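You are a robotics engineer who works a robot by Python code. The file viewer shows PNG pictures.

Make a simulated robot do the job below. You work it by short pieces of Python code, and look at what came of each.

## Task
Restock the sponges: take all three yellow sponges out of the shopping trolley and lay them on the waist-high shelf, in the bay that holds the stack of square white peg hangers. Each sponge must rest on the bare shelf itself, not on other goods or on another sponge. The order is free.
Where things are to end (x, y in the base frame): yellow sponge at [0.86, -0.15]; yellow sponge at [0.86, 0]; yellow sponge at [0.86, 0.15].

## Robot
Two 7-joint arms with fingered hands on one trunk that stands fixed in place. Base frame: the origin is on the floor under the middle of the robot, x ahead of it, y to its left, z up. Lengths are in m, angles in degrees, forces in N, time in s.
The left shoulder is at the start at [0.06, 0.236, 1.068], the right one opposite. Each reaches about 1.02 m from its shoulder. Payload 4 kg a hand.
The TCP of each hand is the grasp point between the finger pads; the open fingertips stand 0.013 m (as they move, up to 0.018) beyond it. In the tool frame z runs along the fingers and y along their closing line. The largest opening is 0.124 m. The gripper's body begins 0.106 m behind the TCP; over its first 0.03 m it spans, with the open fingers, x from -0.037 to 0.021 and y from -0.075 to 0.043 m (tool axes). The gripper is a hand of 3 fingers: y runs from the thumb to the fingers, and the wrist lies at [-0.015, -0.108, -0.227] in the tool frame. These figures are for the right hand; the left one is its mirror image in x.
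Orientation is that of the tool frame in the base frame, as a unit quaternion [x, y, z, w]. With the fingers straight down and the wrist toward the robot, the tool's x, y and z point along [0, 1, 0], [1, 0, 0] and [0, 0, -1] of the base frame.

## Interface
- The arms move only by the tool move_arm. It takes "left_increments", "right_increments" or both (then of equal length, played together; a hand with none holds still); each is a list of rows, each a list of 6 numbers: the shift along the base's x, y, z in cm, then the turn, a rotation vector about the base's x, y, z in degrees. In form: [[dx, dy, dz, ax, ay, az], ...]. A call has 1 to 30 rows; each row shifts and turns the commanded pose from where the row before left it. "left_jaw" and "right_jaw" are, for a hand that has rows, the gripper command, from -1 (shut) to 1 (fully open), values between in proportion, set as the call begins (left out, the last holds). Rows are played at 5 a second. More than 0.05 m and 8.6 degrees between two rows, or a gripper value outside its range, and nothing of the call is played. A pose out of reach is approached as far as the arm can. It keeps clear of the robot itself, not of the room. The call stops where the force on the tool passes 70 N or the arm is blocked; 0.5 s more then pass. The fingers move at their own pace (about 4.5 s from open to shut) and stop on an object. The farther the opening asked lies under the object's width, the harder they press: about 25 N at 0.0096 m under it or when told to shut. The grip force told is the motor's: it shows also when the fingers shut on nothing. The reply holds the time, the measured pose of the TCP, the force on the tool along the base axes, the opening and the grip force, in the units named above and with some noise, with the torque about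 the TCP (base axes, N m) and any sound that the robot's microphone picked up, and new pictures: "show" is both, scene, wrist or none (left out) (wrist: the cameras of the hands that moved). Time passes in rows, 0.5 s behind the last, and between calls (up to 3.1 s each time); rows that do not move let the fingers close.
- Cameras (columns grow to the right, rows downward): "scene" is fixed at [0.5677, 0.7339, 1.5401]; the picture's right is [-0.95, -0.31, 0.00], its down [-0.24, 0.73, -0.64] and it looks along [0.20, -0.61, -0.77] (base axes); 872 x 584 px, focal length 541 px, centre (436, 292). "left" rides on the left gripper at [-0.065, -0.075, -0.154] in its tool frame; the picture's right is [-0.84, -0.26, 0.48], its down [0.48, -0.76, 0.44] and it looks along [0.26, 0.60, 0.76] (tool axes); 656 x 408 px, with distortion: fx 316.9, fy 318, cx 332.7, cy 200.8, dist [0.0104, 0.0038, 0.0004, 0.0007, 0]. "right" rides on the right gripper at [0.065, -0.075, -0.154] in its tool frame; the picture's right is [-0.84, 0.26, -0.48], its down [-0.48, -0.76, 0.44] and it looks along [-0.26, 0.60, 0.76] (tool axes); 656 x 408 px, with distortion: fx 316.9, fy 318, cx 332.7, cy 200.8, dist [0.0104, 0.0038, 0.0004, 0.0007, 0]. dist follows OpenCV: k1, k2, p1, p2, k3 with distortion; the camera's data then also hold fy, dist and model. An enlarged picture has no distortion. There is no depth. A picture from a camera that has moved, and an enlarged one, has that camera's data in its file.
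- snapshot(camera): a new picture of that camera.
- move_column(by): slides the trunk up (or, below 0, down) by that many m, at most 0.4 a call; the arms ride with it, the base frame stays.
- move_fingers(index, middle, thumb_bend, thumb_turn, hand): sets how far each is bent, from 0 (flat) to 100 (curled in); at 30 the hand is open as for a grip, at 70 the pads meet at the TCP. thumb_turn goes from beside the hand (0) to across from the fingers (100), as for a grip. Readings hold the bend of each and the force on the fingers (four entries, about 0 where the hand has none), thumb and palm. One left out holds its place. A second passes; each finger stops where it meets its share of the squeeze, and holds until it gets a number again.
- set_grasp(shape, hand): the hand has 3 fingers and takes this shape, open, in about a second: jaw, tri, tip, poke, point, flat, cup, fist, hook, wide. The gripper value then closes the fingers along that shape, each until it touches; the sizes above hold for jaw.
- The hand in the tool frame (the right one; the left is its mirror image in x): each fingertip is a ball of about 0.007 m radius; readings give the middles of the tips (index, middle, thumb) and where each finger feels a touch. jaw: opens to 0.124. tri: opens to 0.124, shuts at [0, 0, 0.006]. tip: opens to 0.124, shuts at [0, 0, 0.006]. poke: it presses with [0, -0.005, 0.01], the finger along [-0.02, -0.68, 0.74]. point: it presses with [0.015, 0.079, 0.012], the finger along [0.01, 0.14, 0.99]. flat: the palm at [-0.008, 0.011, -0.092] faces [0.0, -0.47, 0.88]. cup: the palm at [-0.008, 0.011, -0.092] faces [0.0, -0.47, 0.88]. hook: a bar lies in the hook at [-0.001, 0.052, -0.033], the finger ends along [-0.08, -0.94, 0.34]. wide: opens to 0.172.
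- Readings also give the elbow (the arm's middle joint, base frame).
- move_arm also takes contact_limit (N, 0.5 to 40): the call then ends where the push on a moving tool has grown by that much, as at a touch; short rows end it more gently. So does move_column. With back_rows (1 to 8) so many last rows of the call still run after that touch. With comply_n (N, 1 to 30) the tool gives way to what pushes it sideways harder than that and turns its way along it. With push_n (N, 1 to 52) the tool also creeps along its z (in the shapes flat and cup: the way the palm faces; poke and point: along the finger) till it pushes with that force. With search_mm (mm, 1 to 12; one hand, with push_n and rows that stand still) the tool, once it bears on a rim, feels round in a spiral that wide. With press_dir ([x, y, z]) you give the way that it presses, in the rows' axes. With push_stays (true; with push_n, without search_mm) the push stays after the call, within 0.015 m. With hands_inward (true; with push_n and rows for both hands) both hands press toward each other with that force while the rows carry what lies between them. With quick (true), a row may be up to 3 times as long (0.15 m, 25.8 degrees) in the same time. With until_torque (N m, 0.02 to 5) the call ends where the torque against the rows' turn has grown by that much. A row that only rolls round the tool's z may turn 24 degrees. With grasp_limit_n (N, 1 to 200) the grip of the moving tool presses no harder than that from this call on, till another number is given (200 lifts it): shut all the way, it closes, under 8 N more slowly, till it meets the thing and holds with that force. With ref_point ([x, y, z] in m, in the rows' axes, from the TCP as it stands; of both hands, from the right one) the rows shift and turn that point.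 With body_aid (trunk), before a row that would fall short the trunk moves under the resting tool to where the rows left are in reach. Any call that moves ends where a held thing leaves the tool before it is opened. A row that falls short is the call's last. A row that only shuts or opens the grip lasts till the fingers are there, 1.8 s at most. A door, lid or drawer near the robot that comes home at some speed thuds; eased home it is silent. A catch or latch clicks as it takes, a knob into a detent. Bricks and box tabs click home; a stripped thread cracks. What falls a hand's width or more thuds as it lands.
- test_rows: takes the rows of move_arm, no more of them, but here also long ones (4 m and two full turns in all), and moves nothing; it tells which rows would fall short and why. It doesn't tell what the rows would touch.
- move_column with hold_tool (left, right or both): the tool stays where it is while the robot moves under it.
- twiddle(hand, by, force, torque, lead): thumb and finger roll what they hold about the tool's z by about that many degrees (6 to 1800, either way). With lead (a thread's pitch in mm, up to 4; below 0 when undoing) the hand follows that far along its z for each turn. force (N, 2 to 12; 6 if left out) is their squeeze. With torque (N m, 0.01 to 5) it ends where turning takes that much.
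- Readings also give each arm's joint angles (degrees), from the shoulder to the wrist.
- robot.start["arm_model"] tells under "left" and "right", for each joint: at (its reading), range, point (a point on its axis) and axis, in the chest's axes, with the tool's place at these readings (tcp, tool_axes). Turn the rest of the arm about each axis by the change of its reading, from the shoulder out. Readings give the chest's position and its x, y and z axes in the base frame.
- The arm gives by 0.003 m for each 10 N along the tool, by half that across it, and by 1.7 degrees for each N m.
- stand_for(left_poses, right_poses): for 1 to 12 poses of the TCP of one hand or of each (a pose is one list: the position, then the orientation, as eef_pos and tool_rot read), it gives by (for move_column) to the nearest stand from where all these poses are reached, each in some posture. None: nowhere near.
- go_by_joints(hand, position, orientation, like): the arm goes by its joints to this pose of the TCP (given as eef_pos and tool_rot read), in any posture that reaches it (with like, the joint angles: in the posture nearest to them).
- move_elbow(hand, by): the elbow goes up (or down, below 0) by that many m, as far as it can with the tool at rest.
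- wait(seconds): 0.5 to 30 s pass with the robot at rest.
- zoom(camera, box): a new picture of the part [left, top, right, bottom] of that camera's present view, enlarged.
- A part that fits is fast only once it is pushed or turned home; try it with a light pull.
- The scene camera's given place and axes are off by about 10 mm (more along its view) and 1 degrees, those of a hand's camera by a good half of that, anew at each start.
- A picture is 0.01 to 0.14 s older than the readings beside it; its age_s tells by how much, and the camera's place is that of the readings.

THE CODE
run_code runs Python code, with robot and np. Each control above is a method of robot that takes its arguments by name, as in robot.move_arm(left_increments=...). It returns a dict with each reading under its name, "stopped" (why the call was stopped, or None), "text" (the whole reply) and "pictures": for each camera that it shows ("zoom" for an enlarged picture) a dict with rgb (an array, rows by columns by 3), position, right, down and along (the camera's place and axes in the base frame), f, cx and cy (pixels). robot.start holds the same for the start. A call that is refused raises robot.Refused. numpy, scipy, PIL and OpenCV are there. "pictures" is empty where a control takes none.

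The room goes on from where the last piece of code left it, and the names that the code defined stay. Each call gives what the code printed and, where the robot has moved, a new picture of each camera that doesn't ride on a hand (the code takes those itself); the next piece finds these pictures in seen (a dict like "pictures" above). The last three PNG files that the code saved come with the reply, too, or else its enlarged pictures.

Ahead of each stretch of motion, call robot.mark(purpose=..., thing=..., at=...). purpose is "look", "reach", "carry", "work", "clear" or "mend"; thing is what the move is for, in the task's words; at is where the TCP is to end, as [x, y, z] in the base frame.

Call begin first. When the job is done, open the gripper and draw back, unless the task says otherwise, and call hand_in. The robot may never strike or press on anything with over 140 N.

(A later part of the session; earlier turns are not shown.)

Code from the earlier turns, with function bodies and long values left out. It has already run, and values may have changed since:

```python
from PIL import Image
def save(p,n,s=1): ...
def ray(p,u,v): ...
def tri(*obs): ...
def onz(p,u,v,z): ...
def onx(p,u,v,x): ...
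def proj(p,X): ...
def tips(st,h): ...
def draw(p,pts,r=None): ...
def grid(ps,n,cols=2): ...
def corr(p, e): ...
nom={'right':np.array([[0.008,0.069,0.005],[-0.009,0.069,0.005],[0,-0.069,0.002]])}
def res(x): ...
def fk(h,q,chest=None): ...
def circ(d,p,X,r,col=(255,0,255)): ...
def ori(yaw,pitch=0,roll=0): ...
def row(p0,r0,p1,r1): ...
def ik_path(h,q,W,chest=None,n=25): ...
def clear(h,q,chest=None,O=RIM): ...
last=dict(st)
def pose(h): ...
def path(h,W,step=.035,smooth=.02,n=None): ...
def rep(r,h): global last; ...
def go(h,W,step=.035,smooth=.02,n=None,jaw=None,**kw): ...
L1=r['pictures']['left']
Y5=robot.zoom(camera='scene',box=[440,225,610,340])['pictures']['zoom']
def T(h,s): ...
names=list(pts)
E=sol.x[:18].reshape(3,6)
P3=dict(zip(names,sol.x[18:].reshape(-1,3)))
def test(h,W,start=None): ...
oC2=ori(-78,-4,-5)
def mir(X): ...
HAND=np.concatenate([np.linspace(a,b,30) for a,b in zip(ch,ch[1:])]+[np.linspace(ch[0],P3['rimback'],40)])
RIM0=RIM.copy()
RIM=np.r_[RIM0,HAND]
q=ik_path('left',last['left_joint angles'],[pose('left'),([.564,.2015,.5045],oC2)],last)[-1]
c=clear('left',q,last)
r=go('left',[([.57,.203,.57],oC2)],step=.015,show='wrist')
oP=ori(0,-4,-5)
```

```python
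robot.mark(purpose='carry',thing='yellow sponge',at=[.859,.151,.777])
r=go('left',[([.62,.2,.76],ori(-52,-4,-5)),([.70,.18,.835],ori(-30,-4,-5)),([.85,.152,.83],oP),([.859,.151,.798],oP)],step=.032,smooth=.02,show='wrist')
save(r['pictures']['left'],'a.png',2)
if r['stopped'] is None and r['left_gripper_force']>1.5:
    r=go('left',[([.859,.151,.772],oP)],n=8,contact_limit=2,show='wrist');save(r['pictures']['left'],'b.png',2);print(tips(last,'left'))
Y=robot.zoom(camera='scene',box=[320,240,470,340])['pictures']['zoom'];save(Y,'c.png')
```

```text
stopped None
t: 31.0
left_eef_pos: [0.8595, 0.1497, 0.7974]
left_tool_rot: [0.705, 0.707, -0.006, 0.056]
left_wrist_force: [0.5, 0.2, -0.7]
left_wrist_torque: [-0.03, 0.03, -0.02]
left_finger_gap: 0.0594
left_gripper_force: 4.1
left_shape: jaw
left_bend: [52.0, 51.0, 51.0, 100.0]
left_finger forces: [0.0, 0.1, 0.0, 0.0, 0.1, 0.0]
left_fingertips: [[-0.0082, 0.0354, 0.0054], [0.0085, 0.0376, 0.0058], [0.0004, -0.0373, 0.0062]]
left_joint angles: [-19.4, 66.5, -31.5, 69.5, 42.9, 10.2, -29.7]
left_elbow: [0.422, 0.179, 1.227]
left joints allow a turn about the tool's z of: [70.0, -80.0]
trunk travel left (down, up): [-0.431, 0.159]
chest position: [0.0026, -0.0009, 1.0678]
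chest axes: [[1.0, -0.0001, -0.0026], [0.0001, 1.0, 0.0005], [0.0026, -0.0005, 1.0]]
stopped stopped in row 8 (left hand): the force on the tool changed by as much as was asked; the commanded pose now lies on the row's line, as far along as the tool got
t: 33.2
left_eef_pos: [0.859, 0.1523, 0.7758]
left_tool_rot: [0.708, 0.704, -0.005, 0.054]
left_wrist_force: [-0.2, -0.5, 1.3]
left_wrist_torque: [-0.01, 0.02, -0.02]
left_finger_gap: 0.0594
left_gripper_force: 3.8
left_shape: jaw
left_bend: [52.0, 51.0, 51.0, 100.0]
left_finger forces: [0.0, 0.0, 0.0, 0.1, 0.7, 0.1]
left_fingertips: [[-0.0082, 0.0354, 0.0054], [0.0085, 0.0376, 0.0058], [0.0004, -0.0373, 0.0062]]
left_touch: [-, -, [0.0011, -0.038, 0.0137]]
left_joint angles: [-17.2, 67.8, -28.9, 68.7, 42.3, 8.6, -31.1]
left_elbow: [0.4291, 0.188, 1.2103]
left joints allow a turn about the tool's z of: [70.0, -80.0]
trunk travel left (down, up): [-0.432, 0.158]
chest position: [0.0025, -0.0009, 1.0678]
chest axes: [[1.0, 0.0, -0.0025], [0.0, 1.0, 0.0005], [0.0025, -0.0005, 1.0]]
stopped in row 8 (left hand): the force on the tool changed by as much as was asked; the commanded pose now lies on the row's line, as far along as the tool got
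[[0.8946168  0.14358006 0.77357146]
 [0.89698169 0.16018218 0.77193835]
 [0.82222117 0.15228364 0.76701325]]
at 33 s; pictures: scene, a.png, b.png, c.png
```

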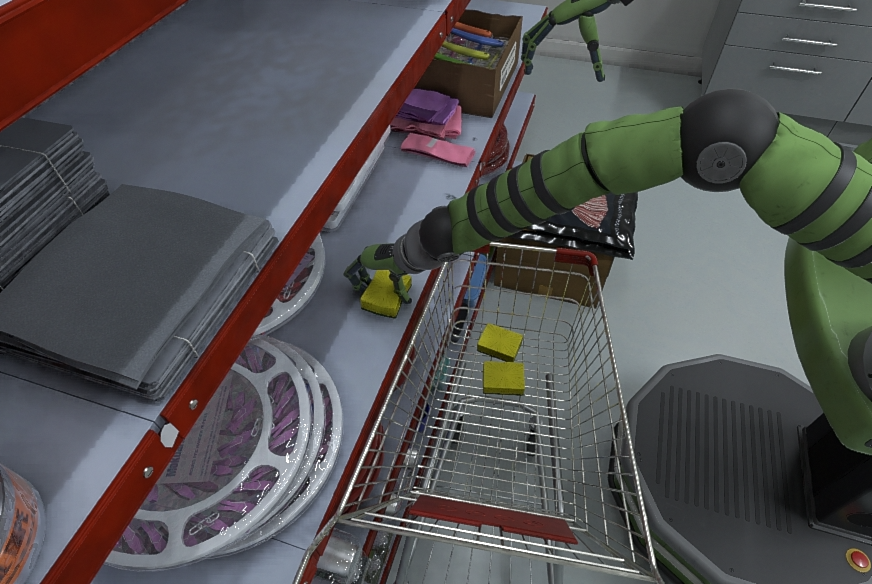

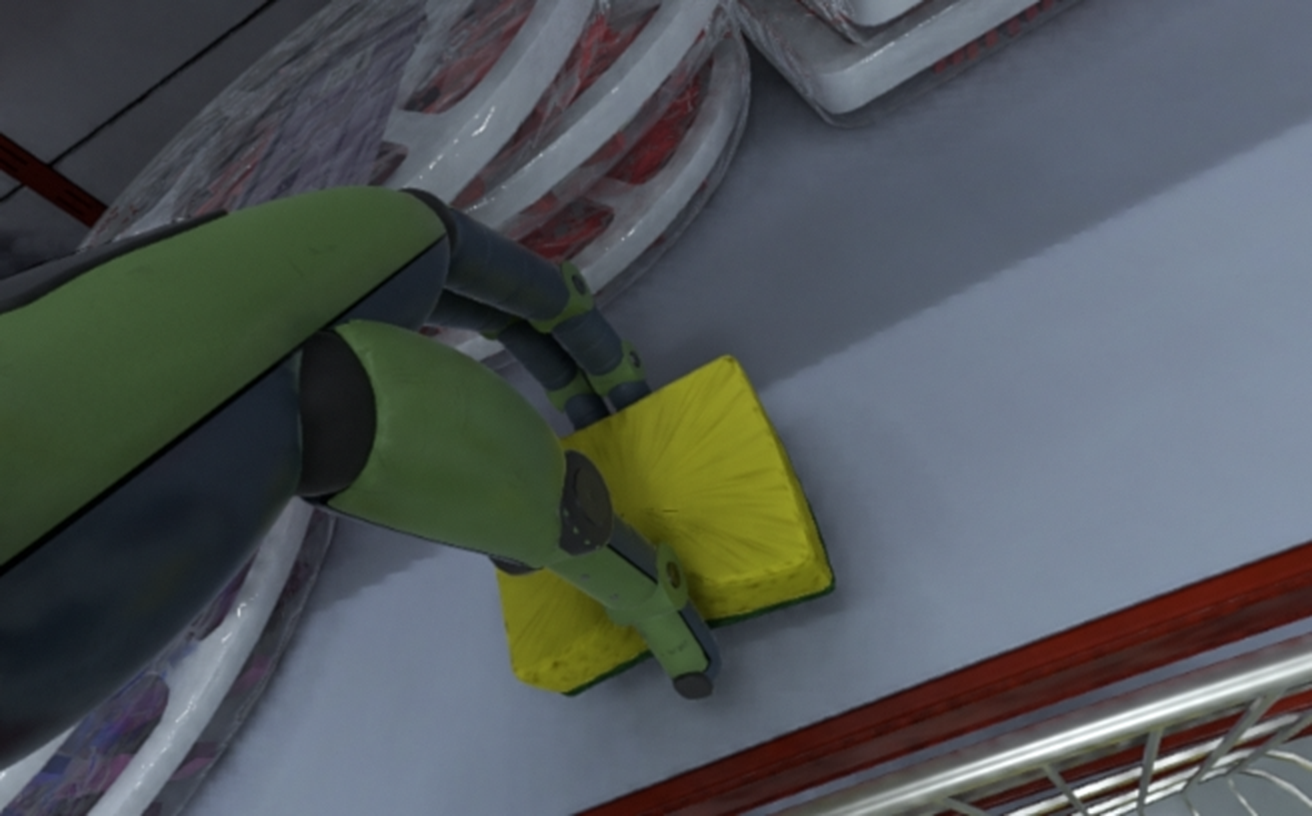

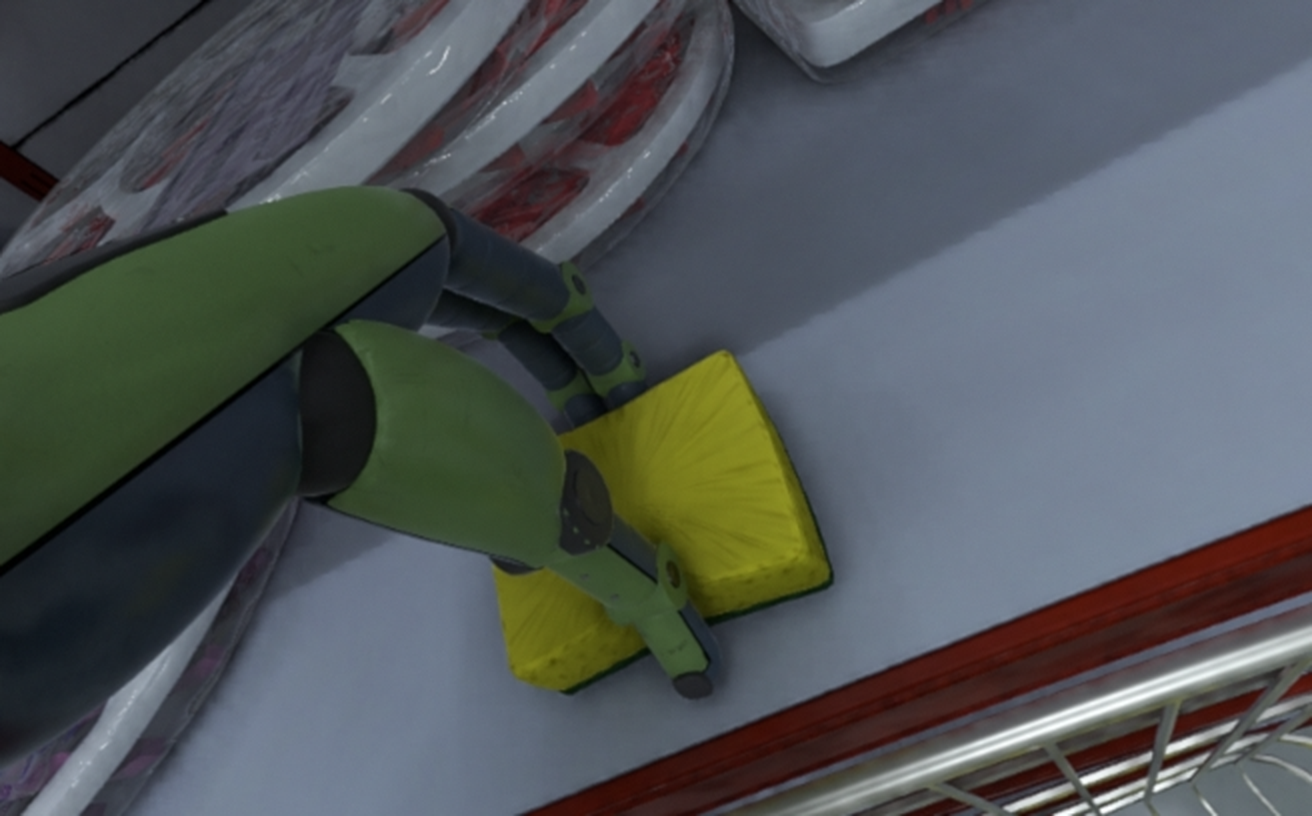

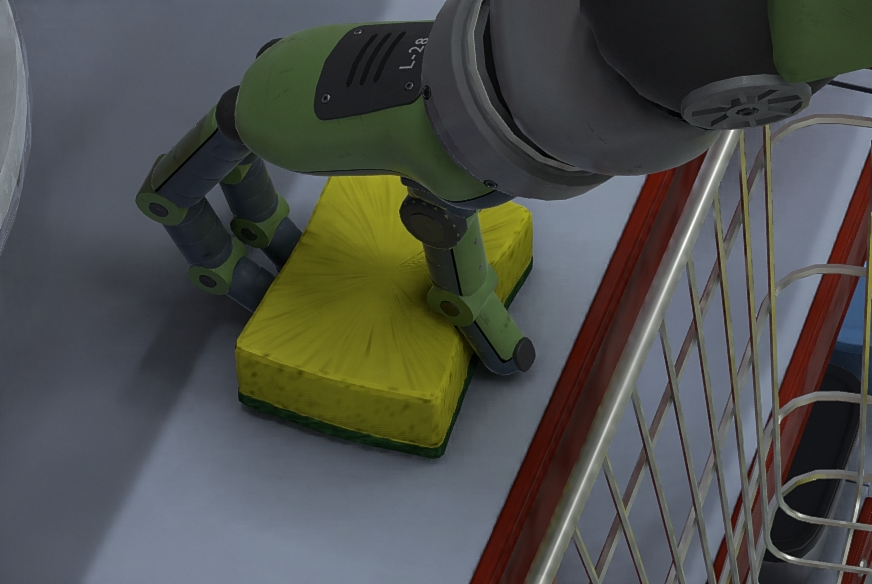

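```python
oA=ori(-7,-2,-18);oAp=ori(0,-2,-18)
cA=np.mean([P3[k] for k in ('A1','A2','A3','A4')],0);print(cA)
yA=oA.apply([0,1,0]);gA=np.r_[cA[:2]-.006*yA[:2]+[0,0.0],.504]
print(gA,gA+oA.apply(nom['left']),gA+oA.apply([[-.008,.047,.005],[.009,.047,.005],[0,-.047,.005]]))
test('left',[([.855,.15,.835],oP),([.68,.04,.83],oA),([.652,.016,.74],oA),([.651,.015,.65],oA),(gA+[0,0,.06],oA),(gA,oA),([.66,.01,.8],oA),([.86,-.15,.83],oAp),([.86,-.15,.775],oAp)])
cY5=corr(Y5,E[0]);cL1=corr(L1,E[1])
# front wall: bends of its wires
print(tri((cY5,78,440),(cL1,1068/2,58/2)),tri((cY5,76,508),(cL1,1050/2,152/2)))
print([onz(cL1,u/2,v/2,.487) for u,v in [(1235,265),(1125,172),(1180,215),(1300,325)]])
```

```text
[0.6564946  0.01336448 0.52048096]
[0.65054295 0.01409525 0.504     ] [[ 0.71795047 -0.00340363  0.50412631]
 [ 0.72010282  0.01262148  0.49887622]
 [ 0.58208956  0.0218776   0.49969098]] [[ 0.69612776 -0.00072414  0.50335852]
 [ 0.69828011  0.01530097  0.49810843]
 [ 0.60389812  0.01826583  0.49760734]]
every row is in reach
left fingertips at the last pose, as now bent (base frame): [[0.894, -0.16, 0.774], [0.896, -0.144, 0.769], [0.822, -0.153, 0.767]]
0.176 wrist [0.732 0.185 1.052] fore [-0.8  -0.05  0.6 ] cam [0.769 0.099 0.988] [-22.  64. -35.  70.  42.  14. -28.] upper 0.067
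0.209 wrist [0.576 0.138 1.037] fore [-0.45  0.44  0.78] cam [0.598 0.036 0.994] [ -4.  46.   7. 106.  35. -11. -38.] upper 0.218
0.137 wrist [0.548 0.114 0.947] fore [-0.26  0.54  0.8 ] cam [0.57  0.012 0.904] [  4.  57.  15. 108.  26. -23. -35.] upper 0.282
0.085 wrist [0.547 0.113 0.857] fore [-0.18  0.57  0.81] cam [0.569 0.011 0.814] [  9.  69.  17. 102.  17. -28. -34.] upper 0.316
0.042 wrist [0.547 0.112 0.771] fore [-0.15  0.57  0.8 ] cam [0.569 0.01  0.728] [ 13.  80.  17.  94.  10. -30. -33.] upper 0.323
0.037 wrist [0.547 0.112 0.711] fore [-0.16  0.57  0.81] cam [0.569 0.01  0.668] [ 15.  89.  17.  86.   6. -29. -33.] upper 0.336
0.176 wrist [0.556 0.108 1.007] fore [-0.35  0.5   0.79] cam [0.578 0.006 0.964] [ -3.  50.  11. 108.  33. -18. -37.] upper 0.248
0.174 wrist [ 0.745 -0.066  1.037] fore [-0.93  0.17  0.32] cam [ 0.779 -0.164  0.994] [-38.  89. -55.  41.  55.  30.   6.] upper 0.068
0.123 wrist [ 0.745 -0.066  0.982] fore [-0.91  0.18  0.37] cam [ 0.779 -0.164  0.939] [-35.  93. -53.  38.  56.  27.   6.] upper 0.103
(array([ 0.7739, -0.0092,  0.549 ]), [0.0025, 0.0025]) (array([ 0.7745, -0.0114,  0.494 ]), [0.0022, 0.0022])
[array([ 0.6818, -0.0459,  0.487 ]), array([ 0.7502, -0.0352,  0.487 ]), array([ 0.7157, -0.0419,  0.487 ]), array([ 0.6465, -0.0497,  0.487 ])]
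at 33 s; pictures: scene
```

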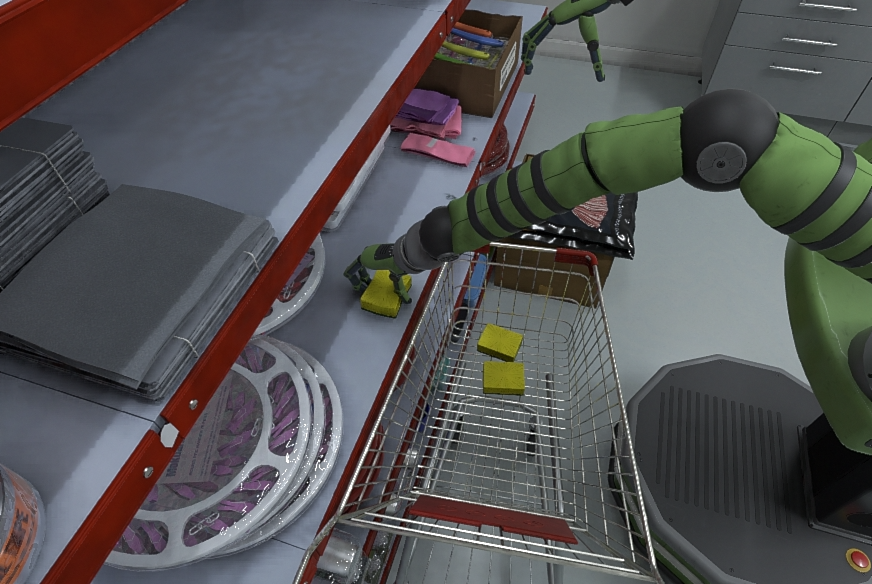

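```python
robot.mark(purpose='clear',thing='yellow sponge',at=[.856,.152,.83])
rel=[[0,0,.05,0,0,0]]*7+[[-.1,0,.6,0,0,0],[-.1,0,1.4,0,0,0],[-.1,0,1.8,0,0,0],[0,0,1.2,0,0,0]]
r=robot.move_arm(left_increments=rel,left_jaw=1,show='wrist');rep(r,'left');save(r['pictures']['left'],'a.png',2);LC=r['pictures']['left']
if r['stopped'] is None:
    gA=np.array([.6505,.013,.504])
    robot.mark(purpose='reach',thing='yellow sponge',at=list(gA))
    r=go('left',[([.68,.04,.83],ori(-5,-2,-15)),([.652,.016,.74],oA),(gA+[0,0,.045],oA)],step=.038,smooth=.025,show='wrist')
    L4=r['pictures']['left'];draw(corr(L4,E[1]),[P3[n] for n in names if n[0] in 'AB']).resize((1312,816),Image.LANCZOS).save('b.png');print(tips(last,'left'))
    test('left',[(gA,oA)])
```

```text
stopped None
t: 36.6
left_eef_pos: [0.8553, 0.1521, 0.8279]
left_tool_rot: [0.708, 0.704, -0.005, 0.055]
left_wrist_force: [-0.1, 0.2, -0.4]
left_wrist_torque: [0.02, 0.01, 0.06]
left_finger_gap: 0.1219
left_gripper_force: 0.1
left_shape: jaw
left_bend: [30.0, 30.0, 31.0, 98.0]
left_finger forces: [0.1, 0.0, 0.1, 0.0, 0.1, 0.0]
left_fingertips: [[-0.0078, 0.0697, 0.0048], [0.009, 0.0691, 0.0054], [0.0006, -0.069, 0.0026]]
left_joint angles: [-21.3, 63.6, -33.2, 71.1, 41.2, 12.4, -28.1]
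left_elbow: [0.4132, 0.1786, 1.2464]
left joints allow a turn about the tool's z of: [70.0, -80.0]
trunk travel left (down, up): [-0.432, 0.158]
chest position: [0.0025, -0.0009, 1.0678]
chest axes: [[1.0, 0.0, -0.0026], [0.0, 1.0, 0.0005], [0.0026, -0.0005, 1.0]]
stopped None
t: 40.2
left_eef_pos: [0.6513, 0.0121, 0.5521]
left_tool_rot: [0.741, 0.653, -0.106, 0.116]
left_wrist_force: [0.0, 0.7, 0.1]
left_wrist_torque: [-0.01, -0.01, 0.01]
left_finger_gap: 0.1219
left_gripper_force: 0.1
left_shape: jaw
left_bend: [30.0, 30.0, 31.0, 98.0]
left_finger forces: [0.0, 0.0, 0.1, 0.1, 0.1, 0.0]
left_fingertips: [[-0.0078, 0.0697, 0.0048], [0.009, 0.0691, 0.0054], [0.0006, -0.069, 0.0026]]
left_joint angles: [11.0, 81.6, 14.7, 92.5, 7.7, -29.6, -29.3]
left_elbow: [0.4531, 0.3054, 1.065]
left joints allow a turn about the tool's z of: [150.0, -170.0]
trunk travel left (down, up): [-0.432, 0.158]
chest position: [0.0024, -0.0007, 1.0681]
chest axes: [[1.0, 0.0, -0.0024], [0.0, 1.0, 0.0004], [0.0024, -0.0004, 1.0]]
[[ 0.71945254 -0.00513864  0.5522764 ]
 [ 0.72095169  0.01058955  0.54650261]
 [ 0.58290151  0.02016871  0.54713383]]
every row is in reach
left fingertips at the last pose, as now bent (base frame): [[0.717, -0.004, 0.503], [0.719, 0.012, 0.497], [0.581, 0.021, 0.498]]
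0.037 wrist [0.547 0.111 0.711] fore [-0.16  0.54  0.83] cam [0.569 0.009 0.668] [ 13.  88.  15.  86.   4. -29. -29.] upper 0.332
at 40 s; pictures: scene, a.png, b.png
```

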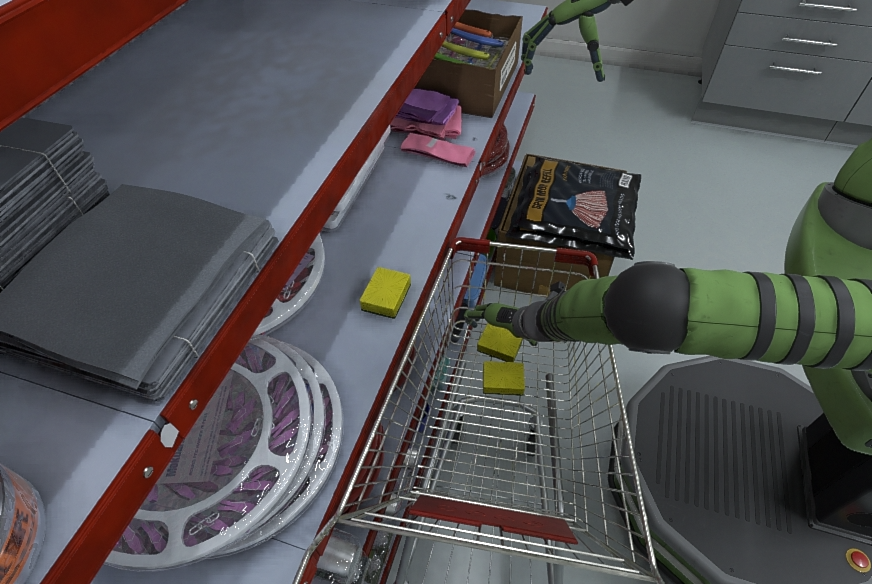

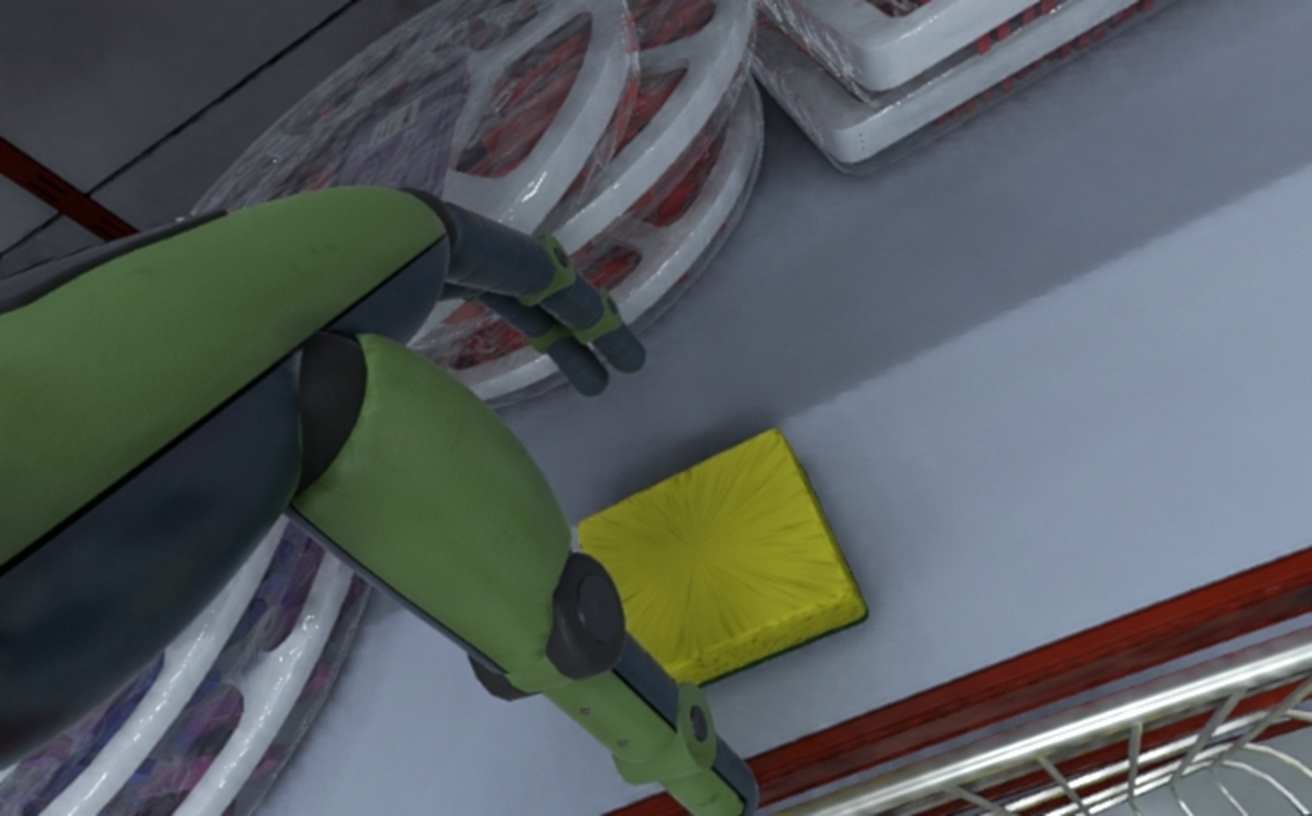

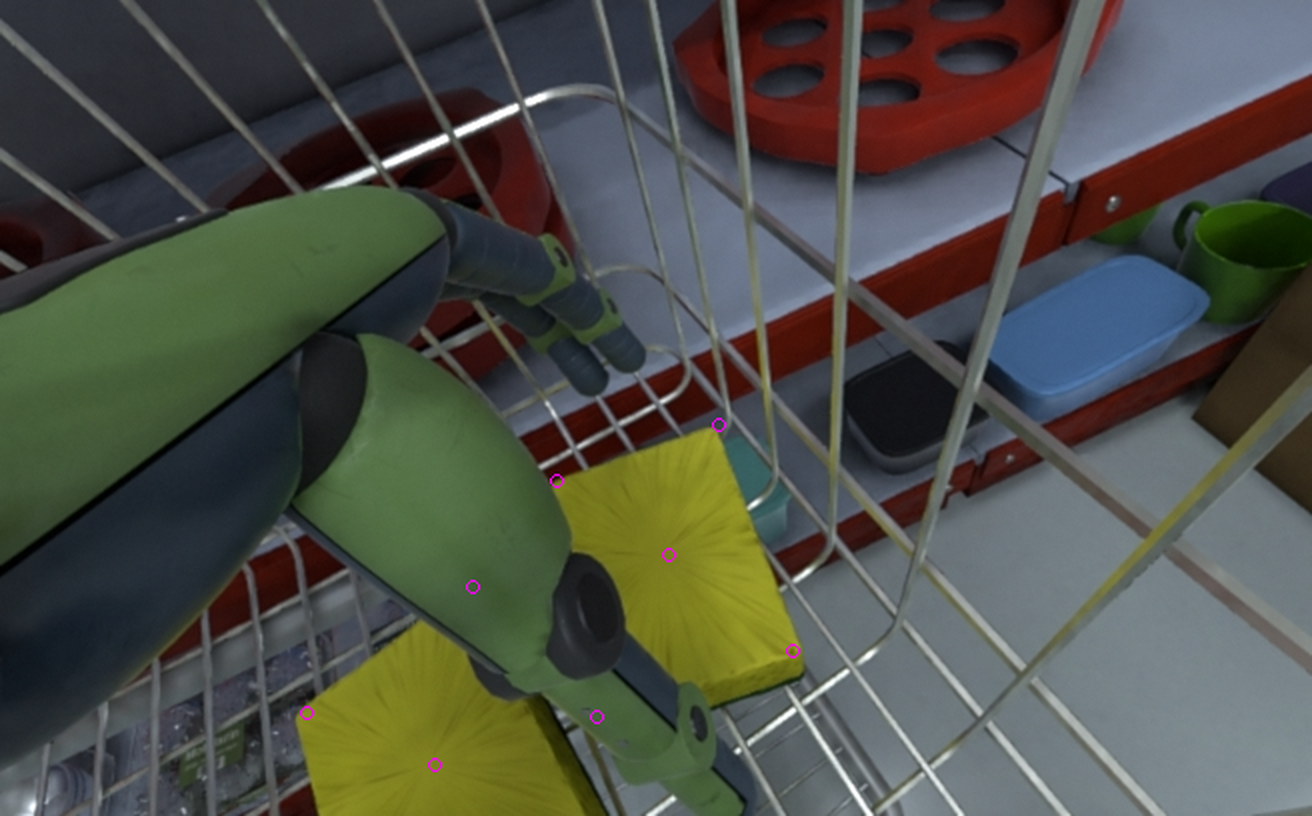

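```python
print('placed',onz(corr(LC,E[1]),697/2,555/2,.791))
robot.mark(purpose='reach',thing='yellow sponge',at=list(gA))
r=go('left',[([.6505,.013,.506],oA)],n=6,contact_limit=4);print(tips(last,'left'))
if r['left_eef_pos'][2]<.508:
    dz=float(np.clip((.5045-r['left_eef_pos'][2])*100,-.3,.3))
    r=robot.move_arm(left_increments=[[0,0,dz,0,0,0],[0]*6,[0]*6],left_jaw=.19,grasp_limit_n=4,show='wrist');rep(r,'left');print(tips(last,'left'))
    save(r['pictures']['left'],'a.png',2)
Y=robot.zoom(camera='scene',box=[440,295,575,385])['pictures']['zoom'];save(Y,'b.png')
```

```text
placed [0.8582 0.1488 0.791 ]
stopped None
t: 42.7
left_eef_pos: [0.6499, 0.0122, 0.5034]
left_tool_rot: [0.741, 0.653, -0.106, 0.116]
left_wrist_force: [-0.4, 0.0, 0.3]
left_wrist_torque: [0.04, 0.02, -0.02]
left_finger_gap: 0.1219
left_gripper_force: 0.1
left_shape: jaw
left_bend: [30.0, 30.0, 31.0, 98.0]
left_finger forces: [0.0, 0.0, 0.1, 0.0, 0.0, 0.0]
left_fingertips: [[-0.0078, 0.0697, 0.0048], [0.009, 0.0691, 0.0054], [0.0006, -0.069, 0.0026]]
left_joint angles: [12.8, 87.8, 14.5, 86.7, 3.9, -29.4, -28.6]
left_elbow: [0.4523, 0.3014, 1.0201]
left joints allow a turn about the tool's z of: [120.0, -140.0]
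trunk travel left (down, up): [-0.432, 0.158]
chest position: [0.0024, -0.0007, 1.0681]
chest axes: [[1.0, 0.0, -0.0024], [0.0, 1.0, 0.0004], [0.0024, -0.0004, 1.0]]
[[ 0.71805254 -0.00503864  0.5035764 ]
 [ 0.71955169  0.01068955  0.49780261]
 [ 0.58150151  0.02026871  0.49843383]]
stopped None
t: 44.0
left_eef_pos: [0.6499, 0.0129, 0.5055]
left_tool_rot: [0.741, 0.653, -0.106, 0.116]
left_wrist_force: [1.3, 0.0, 1.2]
left_mean force: [-0.16, 0.28, 0.75]
left_wrist_torque: [0.02, 0.02, 0.0]
left_finger_gap: 0.0859
left_gripper_force: 4.2
left_shape: jaw
left_bend: [45.0, 45.0, 39.0, 99.0]
left_finger forces: [0.1, 0.1, 0.1, 0.1, 0.3, 0.0]
left_fingertips: [[-0.0084, 0.0461, 0.0051], [0.0083, 0.0455, 0.0056], [0.0001, -0.0527, 0.0078]]
left_touch: [-, -, [-0.0003, -0.0519, 0.0151]]
left_joint angles: [12.6, 87.6, 14.5, 86.9, 4.2, -29.3, -28.6]
left_elbow: [0.4514, 0.3038, 1.0213]
left joints allow a turn about the tool's z of: [120.0, -150.0]
trunk travel left (down, up): [-0.432, 0.158]
chest position: [0.0023, -0.0007, 1.0681]
chest axes: [[1.0, 0.0, -0.0023], [0.0, 1.0, 0.0004], [0.0023, -0.0004, 1.0]]
[[ 0.69456102 -0.00215537  0.50478644]
 [ 0.69604825  0.01350955  0.49913857]
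 [ 0.59758215  0.01692069  0.49629041]]
at 44 s; pictures: scene, a.png, b.png
```

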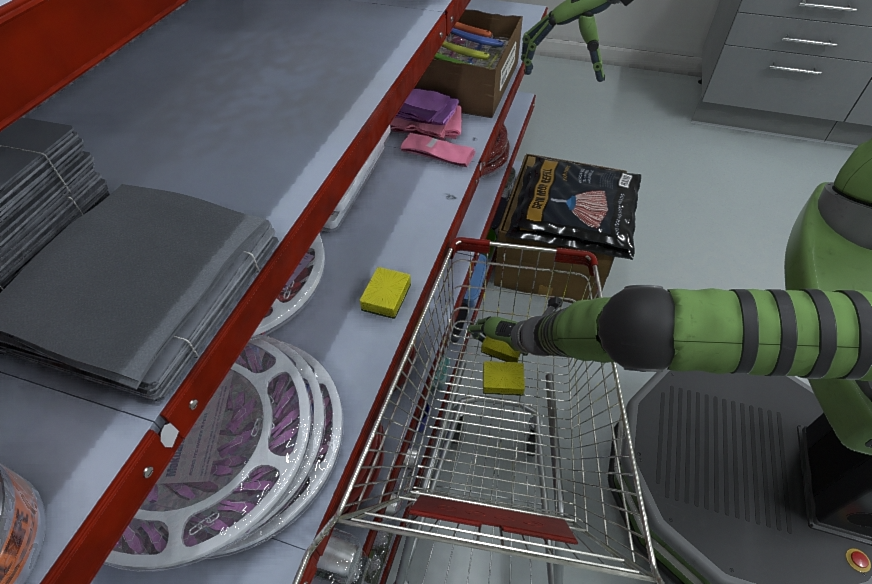

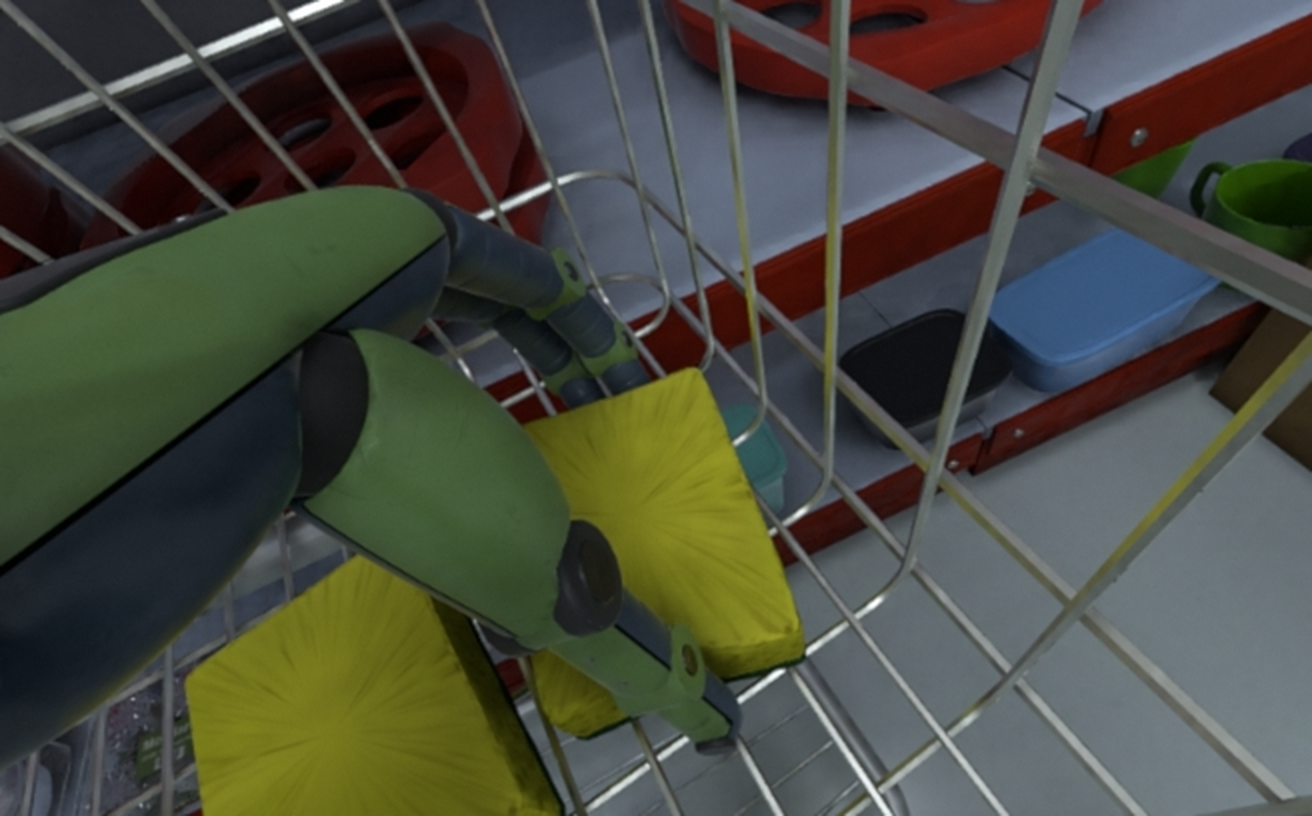

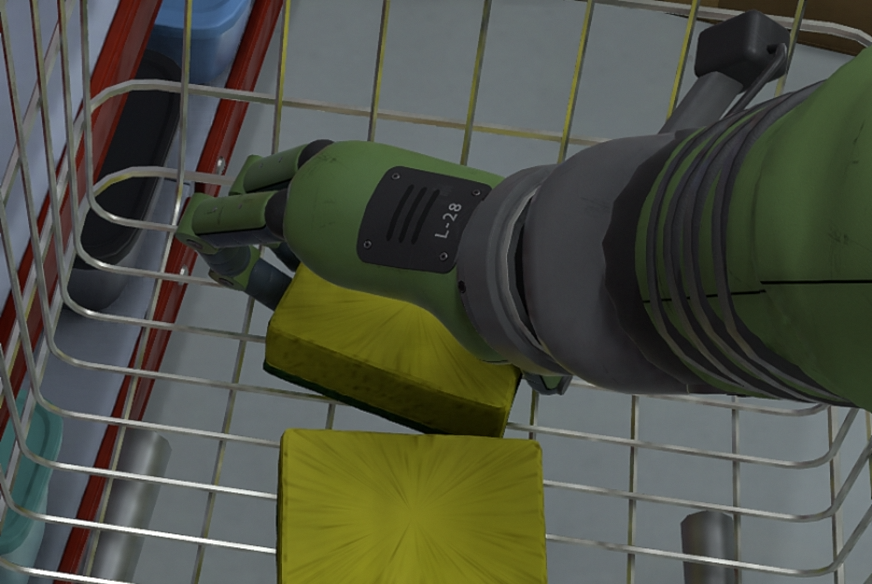

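```python
robot.mark(purpose='carry',thing='yellow sponge',at=[.858,-.15,.777])
r=go('left',[([.65,.014,.57],oA)],step=.015,show='wrist')
save(r['pictures']['left'],'a.png',2);LA=r['pictures']['left']
Y=robot.zoom(camera='scene',box=[440,275,575,365])['pictures']['zoom'];save(Y,'b.png')
test('left',[([.66,.012,.80],oA),([.72,-.04,.84],oA),([.85,-.14,.83],oAp),([.858,-.15,.775],oAp)])
```

```text
stopped None
t: 46.1
left_eef_pos: [0.6499, 0.0148, 0.57]
left_tool_rot: [0.743, 0.65, -0.106, 0.117]
left_wrist_force: [0.3, 0.2, 0.0]
left_wrist_torque: [0.01, -0.02, -0.01]
left_finger_gap: 0.0815
left_gripper_force: 4.1
left_shape: jaw
left_bend: [47.0, 46.0, 42.0, 99.0]
left_finger forces: [0.0, 0.0, 0.1, 0.1, 0.0, 0.0]
left_fingertips: [[-0.0082, 0.0439, 0.0056], [0.0091, 0.0444, 0.0046], [-0.0003, -0.0515, 0.0052]]
left_joint angles: [10.8, 79.0, 15.0, 95.0, 8.7, -29.5, -29.9]
left_elbow: [0.4517, 0.3093, 1.0856]
left joints allow a turn about the tool's z of: [180.0, -340.0]
trunk travel left (down, up): [-0.432, 0.158]
chest position: [0.0024, -0.0007, 1.0677]
chest axes: [[1.0, 0.0, -0.0024], [0.0, 1.0, 0.0004], [0.0024, -0.0004, 1.0]]
every row is in reach
left fingertips at the last pose, as now bent (base frame): [[0.902, -0.16, 0.774], [0.902, -0.144, 0.769], [0.807, -0.152, 0.769]]
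0.177 wrist [0.556 0.11  1.007] fore [-0.36  0.47  0.81] cam [0.578 0.008 0.964] [ -4.  50.   9. 108.  30. -17. -32.] upper 0.248
0.184 wrist [0.616 0.058 1.047] fore [-0.55  0.35  0.75] cam [ 0.638 -0.044  1.004] [-22.  53.  -8.  94.  44.  -3. -33.] upper 0.177
0.17 wrist [ 0.735 -0.056  1.037] fore [-0.9   0.17  0.4 ] cam [ 0.769 -0.154  0.994] [-38.  84. -47.  48.  50.  25.   3.] upper 0.075
0.122 wrist [ 0.743 -0.066  0.982] fore [-0.9  0.2  0.4] cam [ 0.777 -0.164  0.939] [-35.  92. -49.  39.  49.  25.   7.] upper 0.105
at 46 s; pictures: scene, a.png, b.png
```

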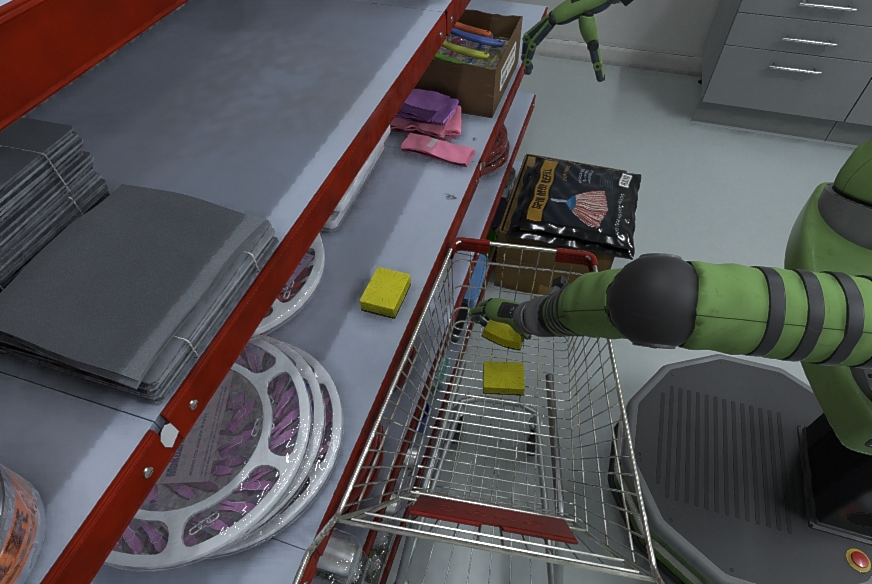

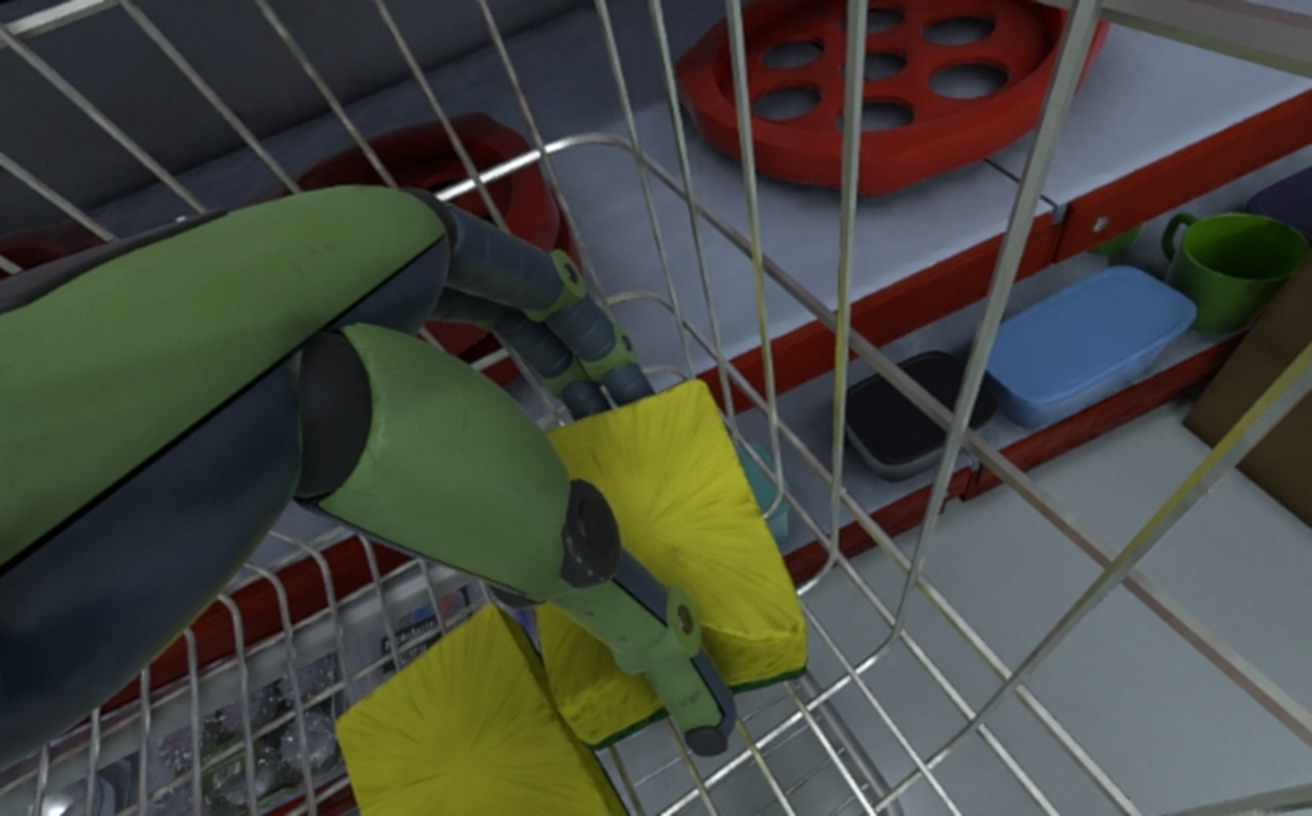

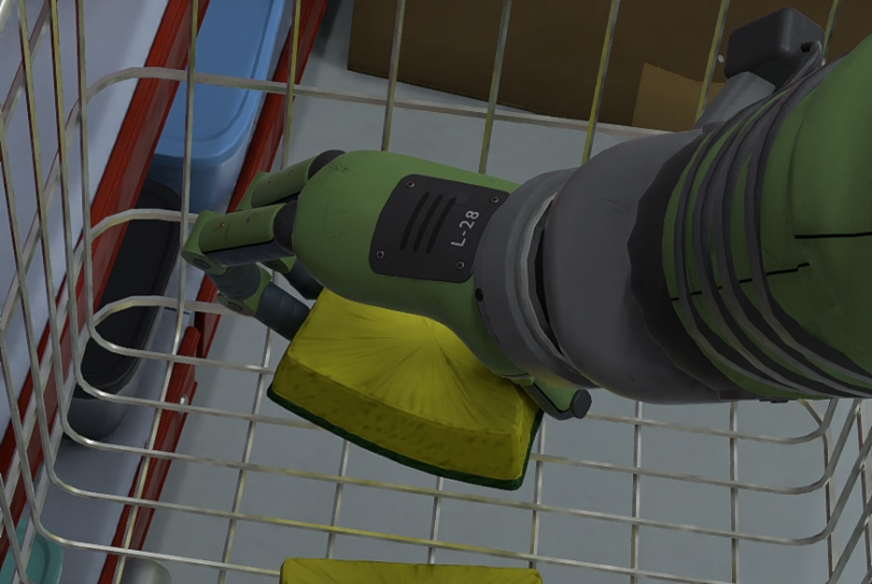

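```python
robot.mark(purpose='carry',thing='yellow sponge',at=[.86,-.15,.777])
r=go('left',[([.66,.014,.79],oA),([.72,-.035,.845],oA),([.85,-.14,.832],oAp),([.86,-.15,.80],oAp)],step=.032,smooth=.02,show='wrist')
save(r['pictures']['left'],'a.png',2)
if r['stopped'] is None and r['left_gripper_force']>1.5:
    dz=(.7755-.80)*100
    r=robot.move_arm(left_increments=[[0,0,dz/7,0,0,0]]*7,contact_limit=2,show='wrist');rep(r,'left');save(r['pictures']['left'],'b.png',2);print(tips(last,'left'))
Y=robot.zoom(camera='scene',box=[365,140,515,240])['pictures']['zoom'];save(Y,'c.png')
```

```text
stopped None
t: 51.1
left_eef_pos: [0.8612, -0.1499, 0.8008]
left_tool_rot: [0.7, 0.697, -0.097, 0.123]
left_wrist_force: [0.2, -0.4, -0.1]
left_wrist_torque: [-0.01, -0.02, -0.01]
left_finger_gap: 0.0807
left_gripper_force: 3.8
left_shape: jaw
left_bend: [47.0, 47.0, 42.0, 99.0]
left_finger forces: [0.0, 0.1, 0.1, 0.0, 0.1, 0.0]
left_fingertips: [[-0.0079, 0.0433, 0.0055], [0.008, 0.0432, 0.0038], [-0.0003, -0.0515, 0.0052]]
left_joint angles: [-36.2, 89.0, -48.2, 41.4, 48.3, 25.8, 7.2]
left_elbow: [0.3998, 0.0288, 1.1219]
left joints allow a turn about the tool's z of: [50.0, -20.0]
trunk travel left (down, up): [-0.432, 0.158]
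chest position: [0.0033, -0.0019, 1.0682]
chest axes: [[1.0, 0.0, -0.0025], [0.0, 1.0, 0.0012], [0.0025, -0.0012, 1.0]]
stopped stopped in row 7 (left hand): the force on the tool changed by as much as was asked; the commanded pose now lies on the row's line, as far along as the tool got
t: 53.4
left_eef_pos: [0.8598, -0.1496, 0.7796]
left_tool_rot: [0.699, 0.697, -0.099, 0.123]
left_wrist_force: [0.1, -0.2, 1.1]
left_wrist_torque: [-0.02, 0.06, 0.02]
left_finger_gap: 0.0807
left_gripper_force: 4.4
left_shape: jaw
left_bend: [47.0, 47.0, 42.0, 99.0]
left_finger forces: [0.0, 0.0, 0.0, 0.1, 0.0, 0.1]
left_fingertips: [[-0.0079, 0.0433, 0.0055], [0.008, 0.0432, 0.0038], [-0.0003, -0.0515, 0.0052]]
left_joint angles: [-35.1, 90.8, -47.5, 40.2, 48.1, 24.7, 7.3]
left_elbow: [0.4008, 0.0318, 1.1095]
left joints allow a turn about the tool's z of: [40.0, -20.0]
trunk travel left (down, up): [-0.431, 0.159]
chest position: [0.0032, -0.0018, 1.0682]
chest axes: [[1.0, 0.0, -0.0025], [0.0, 1.0, 0.0011], [0.0025, -0.0011, 1.0]]
stopped in row 7 (left hand): the force on the tool changed by as much as was asked; the commanded pose now lies on the row's line, as far along as the tool got
[[ 0.90319263 -0.15870639  0.77829487]
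 [ 0.90316564 -0.14306356  0.77497657]
 [ 0.80849948 -0.15162875  0.77300299]]
at 53 s; pictures: scene, a.png, b.png, c.png
```

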